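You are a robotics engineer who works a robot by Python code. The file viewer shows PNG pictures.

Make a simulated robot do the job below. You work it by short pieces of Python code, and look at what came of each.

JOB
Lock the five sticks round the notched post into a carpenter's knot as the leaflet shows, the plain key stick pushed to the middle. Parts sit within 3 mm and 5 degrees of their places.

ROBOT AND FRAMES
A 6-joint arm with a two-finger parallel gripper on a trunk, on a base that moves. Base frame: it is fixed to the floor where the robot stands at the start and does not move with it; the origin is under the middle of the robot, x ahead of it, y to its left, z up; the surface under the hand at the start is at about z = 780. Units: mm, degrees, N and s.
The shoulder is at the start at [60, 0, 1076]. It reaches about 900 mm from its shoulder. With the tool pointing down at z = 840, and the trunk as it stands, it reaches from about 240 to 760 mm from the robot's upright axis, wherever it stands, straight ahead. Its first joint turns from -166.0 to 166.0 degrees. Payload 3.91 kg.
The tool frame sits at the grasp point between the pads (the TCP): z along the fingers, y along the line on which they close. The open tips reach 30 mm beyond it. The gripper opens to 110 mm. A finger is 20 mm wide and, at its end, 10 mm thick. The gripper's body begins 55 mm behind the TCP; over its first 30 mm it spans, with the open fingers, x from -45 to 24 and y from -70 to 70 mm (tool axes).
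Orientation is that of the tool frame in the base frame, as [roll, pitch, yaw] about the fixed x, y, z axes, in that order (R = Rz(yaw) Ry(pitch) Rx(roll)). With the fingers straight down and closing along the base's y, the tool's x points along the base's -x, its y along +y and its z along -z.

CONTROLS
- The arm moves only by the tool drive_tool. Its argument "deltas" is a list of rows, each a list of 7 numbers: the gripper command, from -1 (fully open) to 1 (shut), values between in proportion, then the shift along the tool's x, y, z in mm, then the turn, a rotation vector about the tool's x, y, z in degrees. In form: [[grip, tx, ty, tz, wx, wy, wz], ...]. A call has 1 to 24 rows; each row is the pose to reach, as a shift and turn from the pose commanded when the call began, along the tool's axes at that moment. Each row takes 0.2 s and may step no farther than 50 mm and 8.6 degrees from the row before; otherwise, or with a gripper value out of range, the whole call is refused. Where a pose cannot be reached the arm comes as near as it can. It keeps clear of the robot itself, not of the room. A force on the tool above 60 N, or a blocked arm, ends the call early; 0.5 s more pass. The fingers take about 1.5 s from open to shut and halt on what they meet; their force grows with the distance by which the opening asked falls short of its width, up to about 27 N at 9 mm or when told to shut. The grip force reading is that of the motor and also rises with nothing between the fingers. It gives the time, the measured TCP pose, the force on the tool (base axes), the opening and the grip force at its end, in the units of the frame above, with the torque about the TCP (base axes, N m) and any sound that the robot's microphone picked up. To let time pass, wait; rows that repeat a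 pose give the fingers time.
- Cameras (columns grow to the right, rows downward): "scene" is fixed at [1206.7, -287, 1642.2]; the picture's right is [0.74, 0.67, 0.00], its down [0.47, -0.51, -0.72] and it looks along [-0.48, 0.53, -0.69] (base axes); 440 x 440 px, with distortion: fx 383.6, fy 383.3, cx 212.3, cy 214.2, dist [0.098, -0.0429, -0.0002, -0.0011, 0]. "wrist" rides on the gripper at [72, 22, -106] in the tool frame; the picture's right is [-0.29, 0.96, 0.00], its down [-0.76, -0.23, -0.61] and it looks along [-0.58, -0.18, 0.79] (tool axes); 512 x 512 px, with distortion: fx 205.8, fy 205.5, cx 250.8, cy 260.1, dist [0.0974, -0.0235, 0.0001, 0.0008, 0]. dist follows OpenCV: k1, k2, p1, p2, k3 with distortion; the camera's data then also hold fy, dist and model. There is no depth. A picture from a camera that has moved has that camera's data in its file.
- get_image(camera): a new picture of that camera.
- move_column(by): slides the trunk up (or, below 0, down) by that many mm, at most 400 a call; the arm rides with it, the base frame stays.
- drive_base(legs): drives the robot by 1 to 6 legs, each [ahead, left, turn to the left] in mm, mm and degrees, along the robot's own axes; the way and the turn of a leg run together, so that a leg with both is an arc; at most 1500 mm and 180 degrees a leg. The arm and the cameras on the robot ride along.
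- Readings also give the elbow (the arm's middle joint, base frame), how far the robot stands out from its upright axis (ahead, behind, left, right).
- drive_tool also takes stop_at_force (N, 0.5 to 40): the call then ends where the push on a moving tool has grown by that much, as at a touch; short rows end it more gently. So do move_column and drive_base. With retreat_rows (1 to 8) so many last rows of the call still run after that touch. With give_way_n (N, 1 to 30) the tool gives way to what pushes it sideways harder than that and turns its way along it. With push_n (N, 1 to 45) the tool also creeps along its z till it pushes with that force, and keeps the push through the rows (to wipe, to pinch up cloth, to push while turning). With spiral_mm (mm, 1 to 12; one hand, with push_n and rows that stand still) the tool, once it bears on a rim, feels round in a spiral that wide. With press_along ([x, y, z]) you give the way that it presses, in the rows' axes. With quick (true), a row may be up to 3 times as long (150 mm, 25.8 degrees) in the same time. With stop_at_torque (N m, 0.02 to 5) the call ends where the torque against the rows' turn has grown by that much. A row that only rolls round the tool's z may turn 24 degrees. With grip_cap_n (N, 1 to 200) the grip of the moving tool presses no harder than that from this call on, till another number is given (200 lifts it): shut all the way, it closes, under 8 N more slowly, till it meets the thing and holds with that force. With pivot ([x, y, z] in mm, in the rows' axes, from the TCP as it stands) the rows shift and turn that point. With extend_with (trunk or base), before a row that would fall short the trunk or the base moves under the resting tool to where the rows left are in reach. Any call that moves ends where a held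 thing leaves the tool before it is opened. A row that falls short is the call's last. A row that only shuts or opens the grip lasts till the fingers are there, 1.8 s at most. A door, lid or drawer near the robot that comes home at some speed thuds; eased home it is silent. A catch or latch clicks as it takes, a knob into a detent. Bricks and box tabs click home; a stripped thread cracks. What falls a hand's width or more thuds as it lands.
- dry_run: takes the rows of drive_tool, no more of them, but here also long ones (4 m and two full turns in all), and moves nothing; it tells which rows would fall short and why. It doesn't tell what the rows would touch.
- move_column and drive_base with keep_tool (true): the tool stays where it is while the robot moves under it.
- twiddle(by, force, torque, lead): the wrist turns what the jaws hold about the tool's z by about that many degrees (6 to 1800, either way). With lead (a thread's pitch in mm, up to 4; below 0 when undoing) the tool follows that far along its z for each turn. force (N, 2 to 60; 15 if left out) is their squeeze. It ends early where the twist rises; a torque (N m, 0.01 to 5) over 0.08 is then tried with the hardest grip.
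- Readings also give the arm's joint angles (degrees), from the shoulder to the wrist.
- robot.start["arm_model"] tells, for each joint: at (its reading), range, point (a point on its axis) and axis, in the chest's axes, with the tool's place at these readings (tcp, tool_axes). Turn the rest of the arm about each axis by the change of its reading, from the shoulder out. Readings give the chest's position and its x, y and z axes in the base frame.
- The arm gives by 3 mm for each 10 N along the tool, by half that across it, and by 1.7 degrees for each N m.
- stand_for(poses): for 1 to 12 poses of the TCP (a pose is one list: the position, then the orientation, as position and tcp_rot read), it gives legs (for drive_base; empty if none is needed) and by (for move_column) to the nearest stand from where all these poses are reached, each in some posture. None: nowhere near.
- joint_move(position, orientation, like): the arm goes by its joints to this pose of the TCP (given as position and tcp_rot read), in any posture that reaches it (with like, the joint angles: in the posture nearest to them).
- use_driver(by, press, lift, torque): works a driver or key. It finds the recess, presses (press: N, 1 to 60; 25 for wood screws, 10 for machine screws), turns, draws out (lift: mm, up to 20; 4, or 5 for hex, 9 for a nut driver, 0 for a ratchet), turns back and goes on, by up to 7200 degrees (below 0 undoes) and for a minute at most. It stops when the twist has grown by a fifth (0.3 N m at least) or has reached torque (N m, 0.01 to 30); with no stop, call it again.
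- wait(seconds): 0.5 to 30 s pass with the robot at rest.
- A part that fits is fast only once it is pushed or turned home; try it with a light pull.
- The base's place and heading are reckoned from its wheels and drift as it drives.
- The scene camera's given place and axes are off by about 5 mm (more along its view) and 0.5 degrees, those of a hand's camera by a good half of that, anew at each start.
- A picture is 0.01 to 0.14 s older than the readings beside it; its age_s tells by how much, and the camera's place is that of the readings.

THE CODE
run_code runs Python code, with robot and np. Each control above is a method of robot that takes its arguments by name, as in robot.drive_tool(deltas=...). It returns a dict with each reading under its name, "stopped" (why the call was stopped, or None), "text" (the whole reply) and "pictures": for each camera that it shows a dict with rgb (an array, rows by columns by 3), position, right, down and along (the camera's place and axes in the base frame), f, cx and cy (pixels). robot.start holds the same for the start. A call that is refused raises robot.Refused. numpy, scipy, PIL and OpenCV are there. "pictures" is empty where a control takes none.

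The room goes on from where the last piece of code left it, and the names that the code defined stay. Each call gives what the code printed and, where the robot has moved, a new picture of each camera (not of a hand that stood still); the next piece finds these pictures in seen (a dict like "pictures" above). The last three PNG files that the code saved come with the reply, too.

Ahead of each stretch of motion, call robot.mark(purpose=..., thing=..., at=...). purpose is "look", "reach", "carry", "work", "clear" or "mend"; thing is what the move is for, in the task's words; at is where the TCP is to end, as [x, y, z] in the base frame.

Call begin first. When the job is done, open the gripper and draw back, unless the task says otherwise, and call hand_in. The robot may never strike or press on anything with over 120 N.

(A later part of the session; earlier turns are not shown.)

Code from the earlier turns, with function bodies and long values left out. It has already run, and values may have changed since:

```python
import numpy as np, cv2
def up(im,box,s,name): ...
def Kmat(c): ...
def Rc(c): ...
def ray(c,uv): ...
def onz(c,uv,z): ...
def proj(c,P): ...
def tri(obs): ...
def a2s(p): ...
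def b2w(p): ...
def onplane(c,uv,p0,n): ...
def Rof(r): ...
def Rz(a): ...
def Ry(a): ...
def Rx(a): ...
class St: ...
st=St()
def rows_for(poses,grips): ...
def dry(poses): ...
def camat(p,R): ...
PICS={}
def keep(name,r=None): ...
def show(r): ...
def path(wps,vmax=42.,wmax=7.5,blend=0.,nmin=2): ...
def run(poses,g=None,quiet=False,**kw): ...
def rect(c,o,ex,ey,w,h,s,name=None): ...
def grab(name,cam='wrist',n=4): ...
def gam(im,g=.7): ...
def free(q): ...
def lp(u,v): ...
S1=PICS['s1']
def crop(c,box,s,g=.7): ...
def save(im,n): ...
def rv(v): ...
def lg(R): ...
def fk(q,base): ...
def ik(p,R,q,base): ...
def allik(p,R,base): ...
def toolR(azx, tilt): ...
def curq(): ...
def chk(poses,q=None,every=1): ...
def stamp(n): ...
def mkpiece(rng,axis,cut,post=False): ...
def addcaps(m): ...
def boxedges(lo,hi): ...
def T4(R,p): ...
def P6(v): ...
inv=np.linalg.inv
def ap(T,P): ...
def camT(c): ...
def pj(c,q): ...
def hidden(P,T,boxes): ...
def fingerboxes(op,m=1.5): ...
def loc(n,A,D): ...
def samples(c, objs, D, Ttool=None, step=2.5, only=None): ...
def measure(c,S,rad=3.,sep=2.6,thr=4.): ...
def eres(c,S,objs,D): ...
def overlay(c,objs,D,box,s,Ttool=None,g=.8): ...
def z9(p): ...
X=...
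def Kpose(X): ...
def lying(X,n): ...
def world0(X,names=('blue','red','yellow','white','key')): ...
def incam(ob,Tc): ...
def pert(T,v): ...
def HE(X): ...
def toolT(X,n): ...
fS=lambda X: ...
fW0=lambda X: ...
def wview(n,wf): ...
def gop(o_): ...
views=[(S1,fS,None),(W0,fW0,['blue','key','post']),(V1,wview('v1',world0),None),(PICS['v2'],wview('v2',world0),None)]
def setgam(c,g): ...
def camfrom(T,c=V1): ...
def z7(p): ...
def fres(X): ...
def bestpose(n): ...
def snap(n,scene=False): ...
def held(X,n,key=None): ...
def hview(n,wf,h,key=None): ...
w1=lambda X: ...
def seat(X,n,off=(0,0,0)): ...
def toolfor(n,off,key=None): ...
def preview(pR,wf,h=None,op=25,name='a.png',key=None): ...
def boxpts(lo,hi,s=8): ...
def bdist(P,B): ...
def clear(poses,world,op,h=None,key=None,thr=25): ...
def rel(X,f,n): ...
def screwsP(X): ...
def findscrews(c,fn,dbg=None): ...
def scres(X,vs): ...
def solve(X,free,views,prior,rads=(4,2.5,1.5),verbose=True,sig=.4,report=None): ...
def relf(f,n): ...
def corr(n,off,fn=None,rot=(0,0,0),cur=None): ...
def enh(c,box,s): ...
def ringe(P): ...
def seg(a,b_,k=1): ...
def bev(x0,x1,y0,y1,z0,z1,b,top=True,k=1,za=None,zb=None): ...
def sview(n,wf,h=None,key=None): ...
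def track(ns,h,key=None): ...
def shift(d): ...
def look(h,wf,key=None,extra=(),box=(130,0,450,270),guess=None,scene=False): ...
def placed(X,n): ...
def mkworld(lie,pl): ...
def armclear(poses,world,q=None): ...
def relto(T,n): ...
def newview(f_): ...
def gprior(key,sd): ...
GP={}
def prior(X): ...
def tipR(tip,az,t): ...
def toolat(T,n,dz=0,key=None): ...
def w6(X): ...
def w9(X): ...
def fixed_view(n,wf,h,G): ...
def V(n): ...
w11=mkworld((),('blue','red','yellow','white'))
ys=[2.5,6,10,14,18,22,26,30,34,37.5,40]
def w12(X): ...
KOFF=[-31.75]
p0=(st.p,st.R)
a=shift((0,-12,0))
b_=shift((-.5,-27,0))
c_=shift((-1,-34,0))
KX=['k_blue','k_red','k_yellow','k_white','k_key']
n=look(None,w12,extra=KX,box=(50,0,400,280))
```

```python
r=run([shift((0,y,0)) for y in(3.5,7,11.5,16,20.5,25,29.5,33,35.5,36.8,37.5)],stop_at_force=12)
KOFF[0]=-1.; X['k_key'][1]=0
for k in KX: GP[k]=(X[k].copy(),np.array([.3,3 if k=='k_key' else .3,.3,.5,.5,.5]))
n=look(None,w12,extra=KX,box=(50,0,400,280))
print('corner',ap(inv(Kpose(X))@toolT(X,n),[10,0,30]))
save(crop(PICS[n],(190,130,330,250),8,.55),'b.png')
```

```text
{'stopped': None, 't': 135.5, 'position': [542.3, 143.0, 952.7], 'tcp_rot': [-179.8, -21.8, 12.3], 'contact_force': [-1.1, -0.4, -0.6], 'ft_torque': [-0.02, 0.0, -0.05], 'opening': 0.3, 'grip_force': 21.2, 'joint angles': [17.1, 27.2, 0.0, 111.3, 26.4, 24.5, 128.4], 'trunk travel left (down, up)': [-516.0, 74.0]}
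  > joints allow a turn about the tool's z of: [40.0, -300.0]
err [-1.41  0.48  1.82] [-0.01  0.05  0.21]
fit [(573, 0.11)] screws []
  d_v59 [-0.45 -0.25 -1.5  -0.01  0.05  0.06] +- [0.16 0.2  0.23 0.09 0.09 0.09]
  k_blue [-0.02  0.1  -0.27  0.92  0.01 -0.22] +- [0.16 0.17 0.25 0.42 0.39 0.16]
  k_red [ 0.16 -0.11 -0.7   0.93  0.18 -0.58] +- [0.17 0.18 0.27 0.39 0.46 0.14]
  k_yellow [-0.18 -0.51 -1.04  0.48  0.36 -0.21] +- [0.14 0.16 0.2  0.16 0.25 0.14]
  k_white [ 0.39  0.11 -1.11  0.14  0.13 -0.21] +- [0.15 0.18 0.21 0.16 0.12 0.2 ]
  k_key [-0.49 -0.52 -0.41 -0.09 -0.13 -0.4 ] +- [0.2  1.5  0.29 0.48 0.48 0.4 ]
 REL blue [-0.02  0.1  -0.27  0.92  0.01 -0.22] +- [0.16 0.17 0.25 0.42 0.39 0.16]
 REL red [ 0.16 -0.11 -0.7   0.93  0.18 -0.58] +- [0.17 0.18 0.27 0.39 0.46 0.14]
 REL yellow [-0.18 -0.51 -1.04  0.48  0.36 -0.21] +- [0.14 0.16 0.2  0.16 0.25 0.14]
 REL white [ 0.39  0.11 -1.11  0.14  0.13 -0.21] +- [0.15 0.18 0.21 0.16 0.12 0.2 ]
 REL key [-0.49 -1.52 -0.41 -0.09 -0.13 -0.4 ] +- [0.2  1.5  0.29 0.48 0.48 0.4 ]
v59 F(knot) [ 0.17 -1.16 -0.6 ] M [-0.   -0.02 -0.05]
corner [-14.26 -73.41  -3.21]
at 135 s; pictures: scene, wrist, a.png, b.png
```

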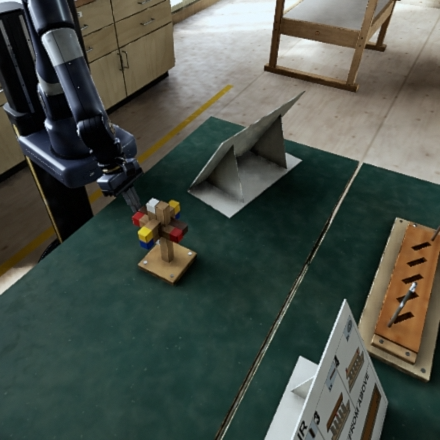

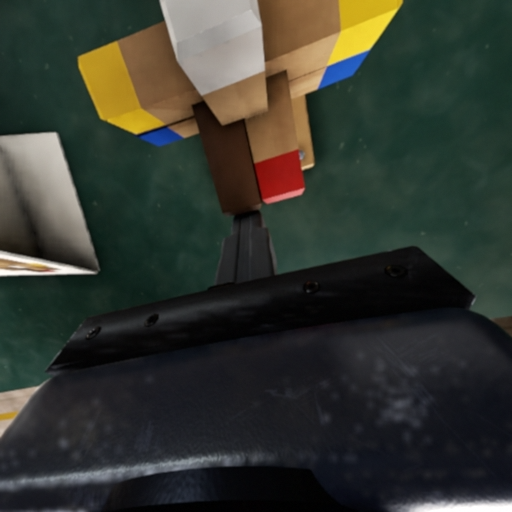

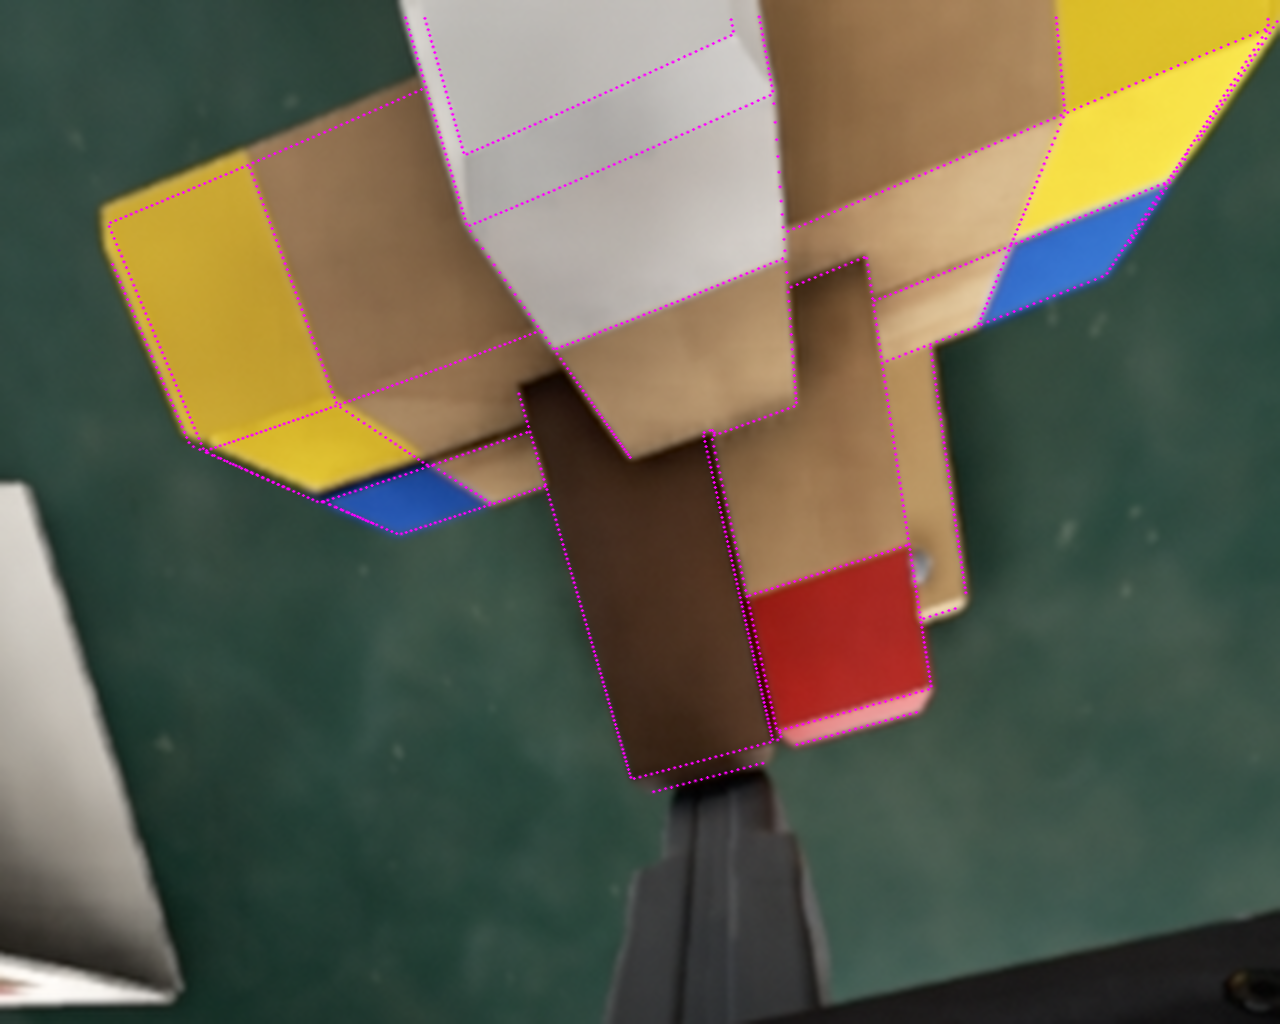

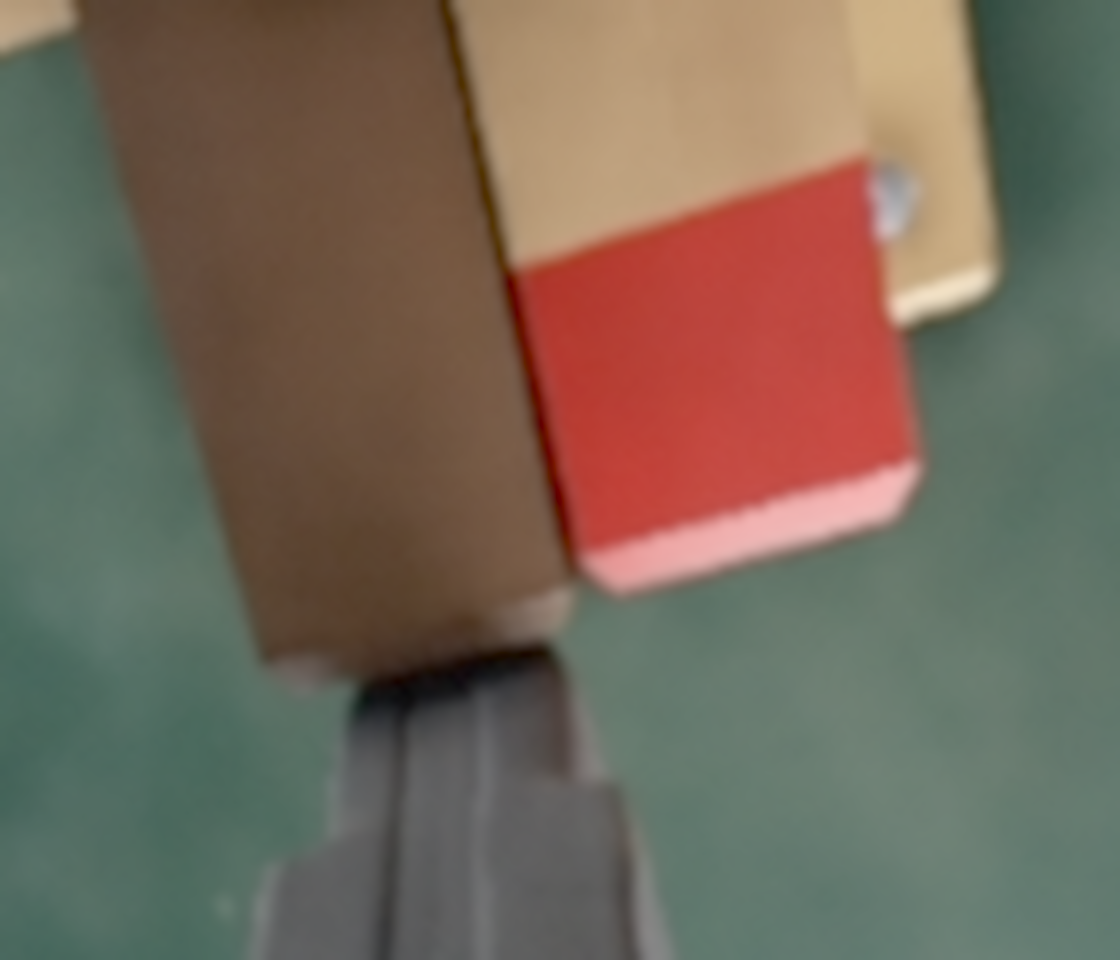

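```python
r=run([shift((0,.7,0)),shift((0,1.3,0))])
KOFF[0]=0.; X['k_key'][1]=0
for k in KX: GP[k]=(X[k].copy(),np.array([.4,3 if k=='k_key' else .4,.5,1.5,1.5,1.5]))
n=look(None,w12,extra=KX,box=(50,0,400,280),scene=True); v=views[-1]
SS=solve(X,KX+['d_'+n],[v],prior,rads=(7,5,3,1.5))
ob,Tt=v[1](X); save(overlay(v[0],ob,X['D'],(50,0,420,250),3.5,Tt),'a.png')
save(crop(PICS[n],(190,130,330,250),8,.55),'b.png')
```

```text
{'stopped': None, 't': 136.0, 'position': [543.9, 142.8, 950.0], 'tcp_rot': [-179.8, -21.9, 12.3], 'contact_force': [-0.9, -0.7, -0.5], 'ft_torque': [0.0, 0.01, 0.01], 'opening': 0.3, 'grip_force': 20.6, 'joint angles': [16.9, 27.4, 0.0, 111.2, 26.3, 24.4, 128.6], 'trunk travel left (down, up)': [-516.0, 74.0]}
  > joints allow a turn about the tool's z of: [40.0, -300.0]
err [-1.08  0.01 -0.88] [ 0.01 -0.05  0.21]
fit [(647, 0.08)] screws []
  d_v60 [-0.56  0.18 -0.02 -0.    0.01  0.02] +- [0.2  0.23 0.3  0.09 0.1  0.1 ]
  k_blue [-0.02 -0.11 -0.42  1.63  0.01 -0.28] +- [0.21 0.21 0.34 0.33 0.58 0.21]
  k_red [ 0.18 -0.14 -0.6   1.4   0.24 -0.71] +- [0.24 0.23 0.41 0.64 0.99 0.17]
  k_yellow [-0.08  0.02 -0.87  1.43  0.16 -1.02] +- [0.18 0.2  0.27 0.15 0.22 0.14]
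  k_white [ 0.38  0.03 -1.13  0.13  0.08 -0.57] +- [0.19 0.22 0.29 0.18 0.12 0.21]
  k_key [-0.48 -0.55 -0.4  -0.12 -0.09 -0.67] +- [0.27 0.87 0.48 1.16 1.12 0.5 ]
 REL blue [-0.02 -0.11 -0.42  1.63  0.01 -0.28] +- [0.21 0.21 0.34 0.33 0.58 0.21]
 REL red [ 0.18 -0.14 -0.6   1.4   0.24 -0.71] +- [0.24 0.23 0.41 0.64 0.99 0.17]
 REL yellow [-0.08  0.02 -0.87  1.43  0.16 -1.02] +- [0.18 0.2  0.27 0.15 0.22 0.14]
 REL white [ 0.38  0.03 -1.13  0.13  0.08 -0.57] +- [0.19 0.22 0.29 0.18 0.12 0.21]
 REL key [-0.48 -0.55 -0.4  -0.12 -0.09 -0.67] +- [0.27 0.87 0.48 1.16 1.12 0.5 ]
v60 F(knot) [ 0.5  -1.02 -0.5 ] M [-0.01  0.    0.01]
fit [(682, 0.09)] screws []
  k_blue [ 0.14  0.05  0.14 -1.47  0.96  0.01] +- [0.23 0.22 0.36 0.22 0.72 0.27]
  k_red [ 0.14 -0.18 -0.65  1.58  0.14 -0.69] +- [0.24 0.23 0.41 0.63 0.99 0.17]
  k_yellow [-0.12 -0.01 -1.05  1.64  0.03 -1.05] +- [0.18 0.2  0.28 0.14 0.2  0.13]
  k_white [ 0.34 -0.03 -1.33  0.16  0.08 -0.58] +- [0.19 0.22 0.29 0.18 0.12 0.21]
  k_key [-0.47 -0.62 -0.41 -0.11 -0.07 -0.67] +- [0.27 0.78 0.48 1.16 1.12 0.49]
  d_v60 [-0.64  0.2  -0.26 -0.01  0.01  0.02] +- [0.2  0.23 0.3  0.09 0.1  0.1 ]
at 136 s; pictures: scene, wrist, a.png, b.png
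```

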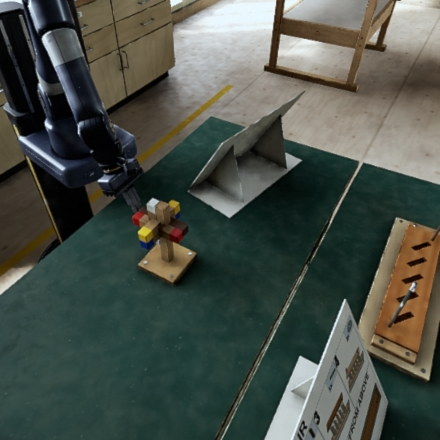

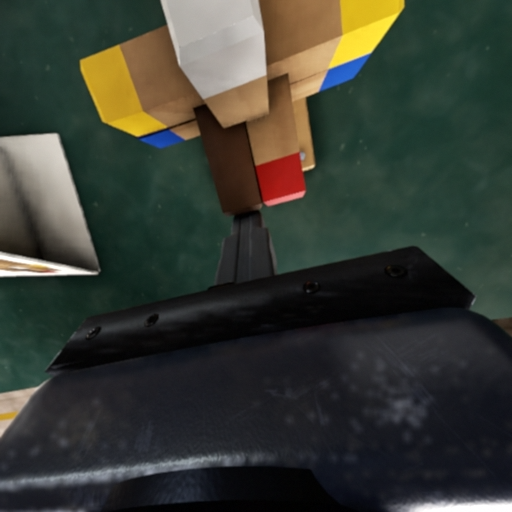

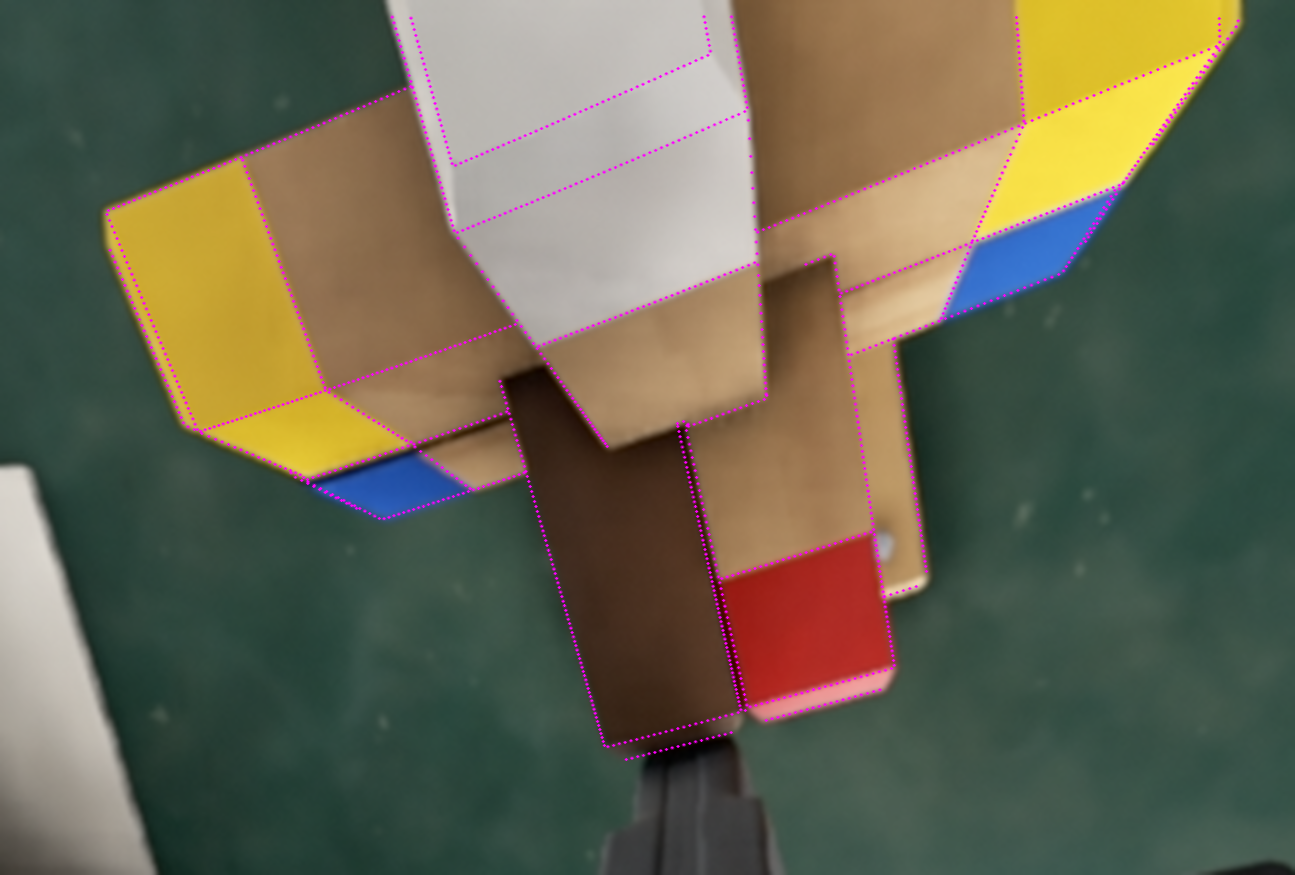

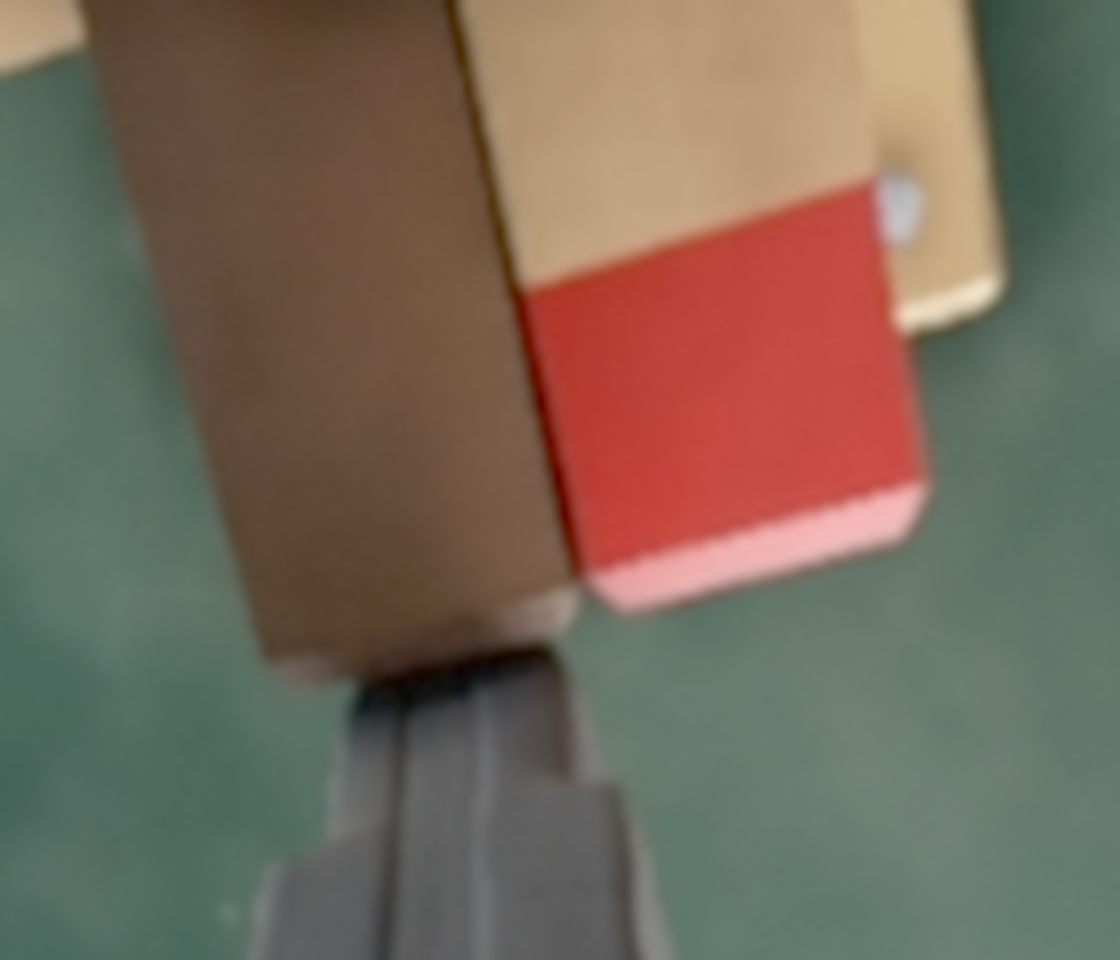

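```python
pe=shift((0,-62,115))[0]
robot.mark(purpose='clear',thing="carpenter's knot",at=pe.tolist())
ps=path([shift((0,-28,10)),(pe,toolR(11.8,30))],vmax=28,blend=.6)
gs=[1,1]+[-1]*(len(ps)-2); clear(ps[2:],w12(X),110,thr=50); chk(ps,every=3)
r=run(ps,g=gs)
for k in KX: X[k]=X[k]*[1,1,1,.3,.3,.6]; GP[k]=(X[k].copy(),np.array([1,3 if k=='k_key' else 1,1,2,2,2]))
n=look(None,w12,extra=KX,box=(130,0,330,170),scene=True); v=views[-1]
vs=[v,(PICS[n+'s'],sview(n,w12),None)]
SS=solve(X,KX+['d_'+n],vs,prior,rads=(2,1.5))
save(crop(PICS[n+'s'],(115,185,215,290),10,.65),'b.png')
d=np.abs(PICS[n+'s']['rgb']/PICS[n+'s']['rgb'].mean()-S1['rgb']/S1['rgb'].mean()).max(2)
save(cv2.resize(np.clip(d*500,0,255).astype(np.uint8),None,fx=2,fy=2),'c.png')
```

```text
near {('fing', 'red'): (47.6, 0)}
0 [534. 140. 955.] [ 18.  26. 112.  26.  25. 128.] 
3 [ 501.  134. 1013.] [ 22.  13. 117.  28.  31. 124.] 
6 [ 484.  130. 1066.] [ 25.   4. 117.  29.  38. 123.] 
{'stopped': None, 't': 138.4, 'position': [483.2, 130.0, 1064.9], 'tcp_rot': [179.9, -29.9, 11.9], 'contact_force': [0.3, 0.0, 0.2], 'ft_torque': [0.0, 0.01, 0.03], 'opening': 110.3, 'grip_force': 0.0, 'joint angles': [25.7, 3.6, 0.0, 117.2, 29.0, 38.2, 123.0], 'trunk travel left (down, up)': [-516.0, 74.0]}
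  > joints allow a turn about the tool's z of: [50.0, -290.0]
err [-1.09 -0.12 -0.98] [-0.11  0.08  0.05]
fit [(386, 0.08)] screws [-0.19 -0.05]
  d_v61 [ 0.16  0.1  -0.11  0.06 -0.02  0.02] +- [0.39 0.41 0.49 0.08 0.08 0.09]
  k_blue [-0.41  0.4   0.41 -1.52  0.46 -0.24] +- [0.32 0.41 0.73 0.46 1.15 0.58]
  k_red [-0.21 -0.19 -0.31  0.97 -0.12 -0.68] +- [0.37 0.48 0.73 0.42 1.21 0.14]
  k_yellow [-0.44  0.54 -1.15  1.55  0.2  -1.12] +- [0.28 0.35 0.52 0.27 0.55 0.34]
  k_white [ 0.01  0.13 -1.15  0.06  0.19 -0.81] +- [0.39 0.53 0.7  0.5  0.34 0.74]
  k_key [-0.88 -0.19 -0.32  0.46 -0.19 -0.95] +- [0.44 0.75 0.93 1.14 1.36 0.39]
 REL blue [-0.41  0.4   0.41 -1.52  0.46 -0.24] +- [0.32 0.41 0.73 0.46 1.15 0.58]
 REL red [-0.21 -0.19 -0.31  0.97 -0.12 -0.68] +- [0.37 0.48 0.73 0.42 1.21 0.14]
 REL yellow [-0.44  0.54 -1.15  1.55  0.2  -1.12] +- [0.28 0.35 0.52 0.27 0.55 0.34]
 REL white [ 0.01  0.13 -1.15  0.06  0.19 -0.81] +- [0.39 0.53 0.7  0.5  0.34 0.74]
 REL key [-0.88 -0.19 -0.32  0.46 -0.19 -0.95] +- [0.44 0.75 0.93 1.14 1.36 0.39]
v61 F(knot) [0.06 0.29 0.2 ] M [-0.01  0.    0.03]
fit [(398, 0.08), (106, 0.15)] screws [-0.23 -0.05]
  k_blue [-0.36  0.38  0.41 -1.49  0.27 -0.35] +- [0.29 0.35 0.62 0.45 0.93 0.47]
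  k_red [-0.14  0.17 -0.91  1.32  0.16 -0.66] +- [0.34 0.34 0.46 0.31 1.14 0.13]
  k_yellow [-0.37  0.43 -0.98  1.61  0.15 -1.16] +- [0.24 0.22 0.32 0.26 0.29 0.18]
  k_white [ 0.1   0.06 -1.22 -0.02  0.15 -0.82] +- [0.35 0.49 0.58 0.49 0.33 0.72]
  k_key [-0.84 -0.18 -0.33  0.56 -0.17 -0.96] +- [0.42 0.69 0.92 1.07 1.35 0.38]
  d_v61 [ 0.06  0.01 -0.03  0.07 -0.03  0.01] +- [0.33 0.37 0.43 0.08 0.08 0.09]
at 138 s; pictures: scene, wrist, a.png, b.png, c.png
```

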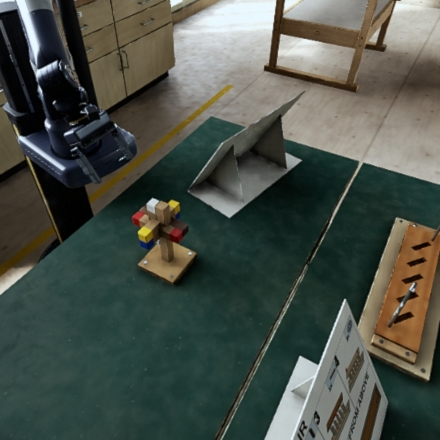

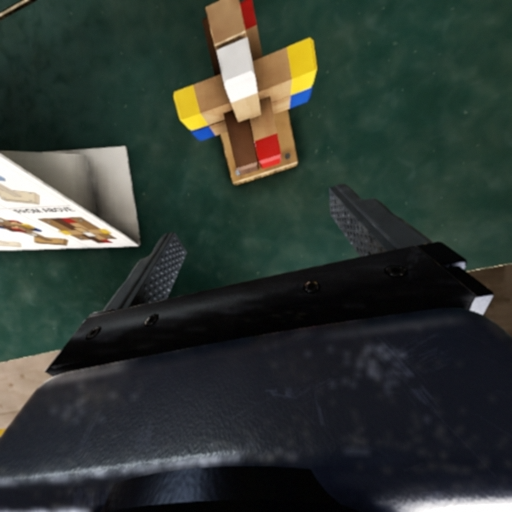

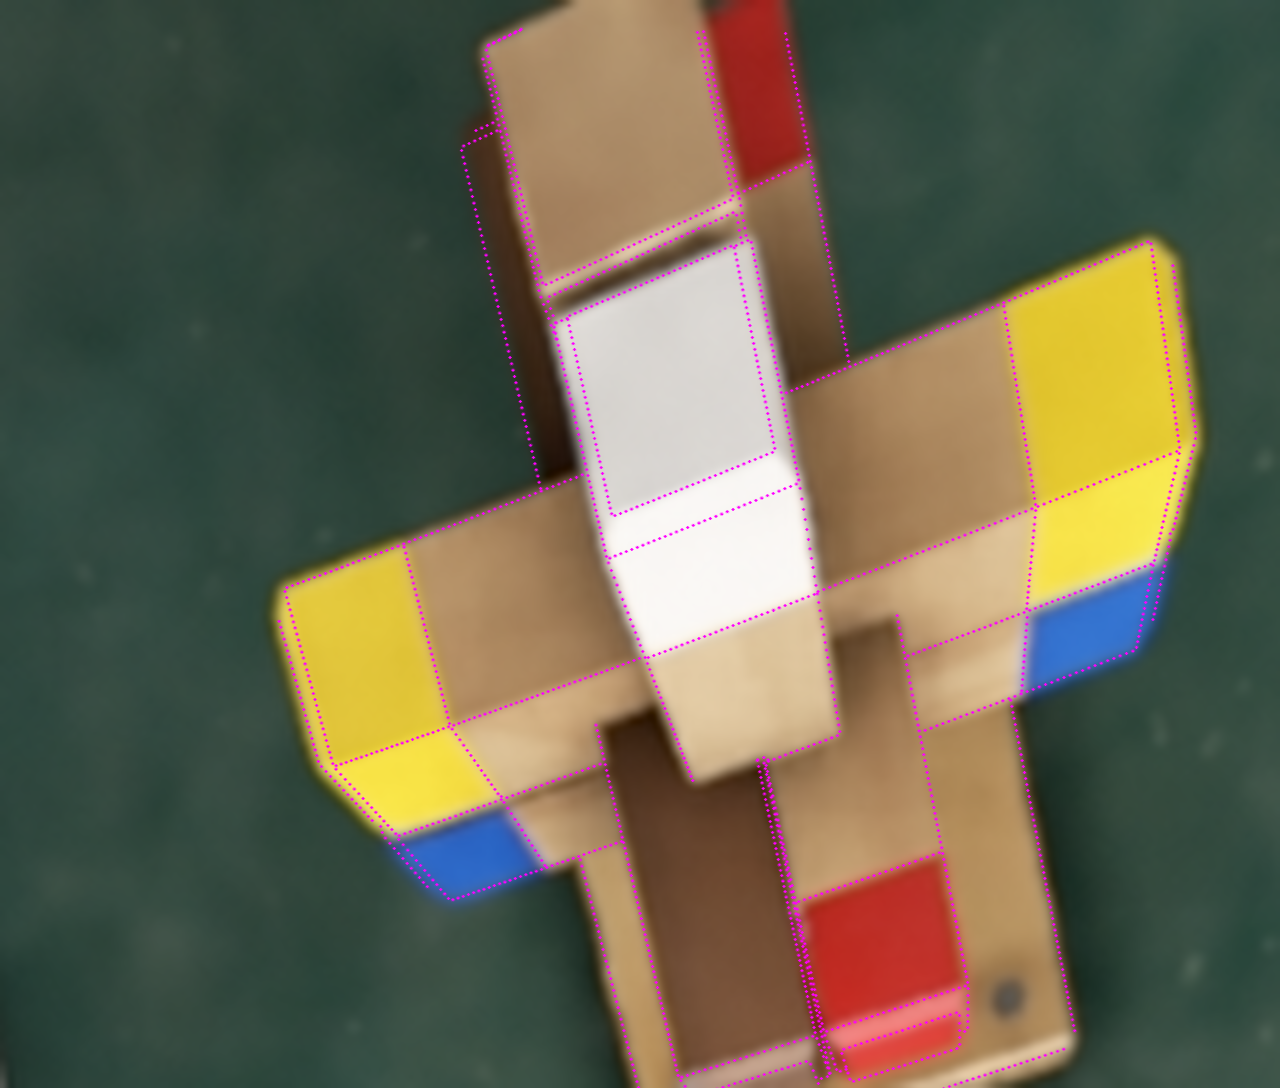

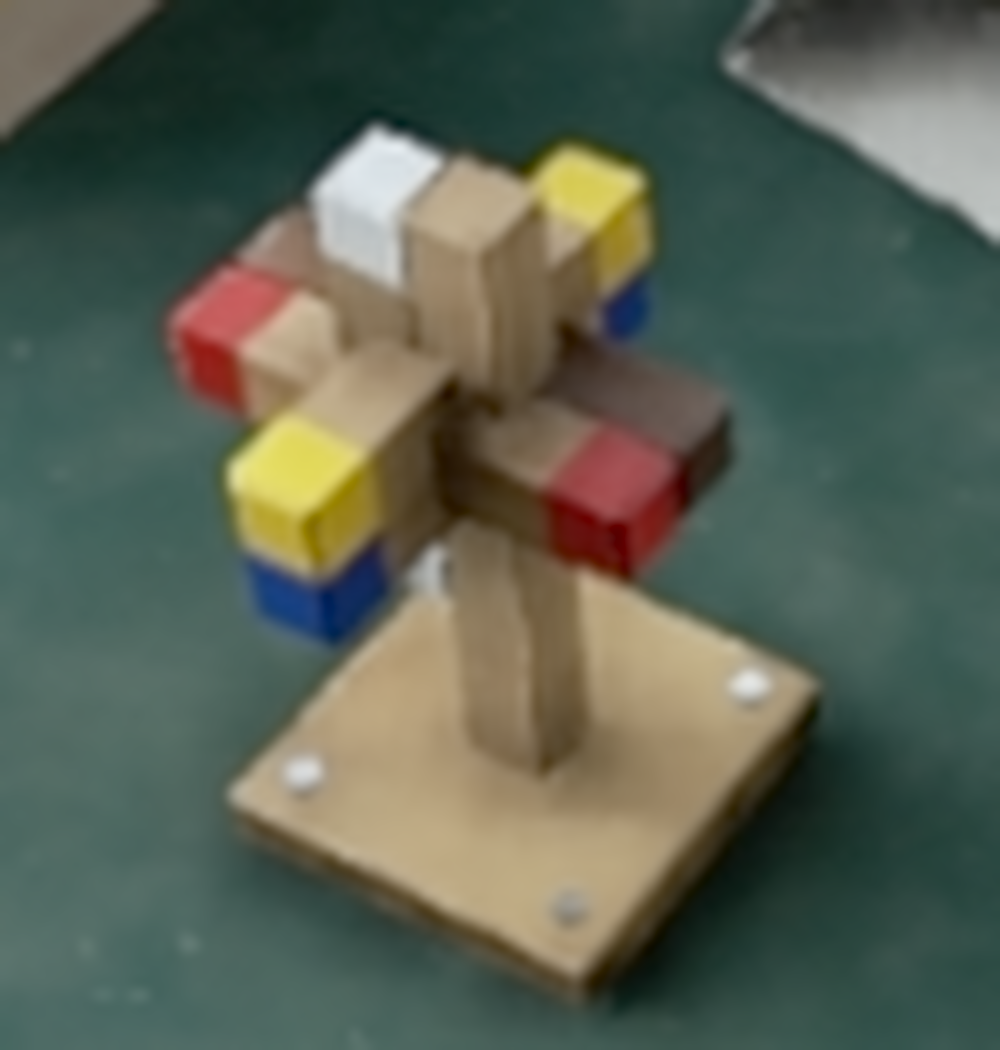

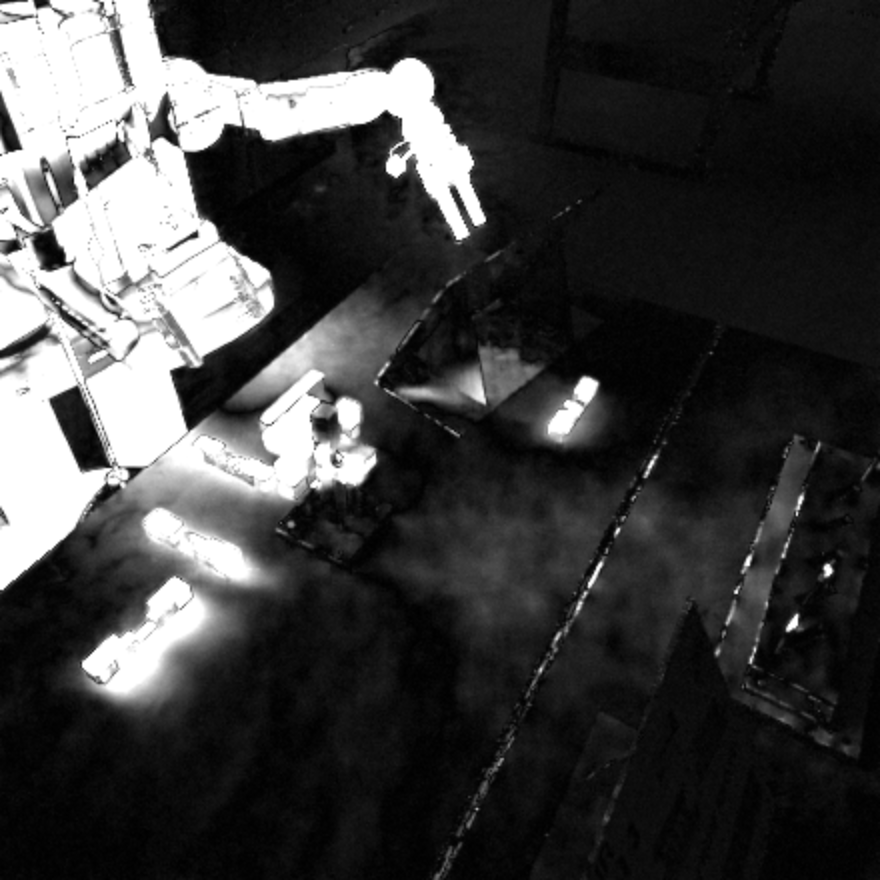

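Request:
hand_in()

```text
Handed in.
```

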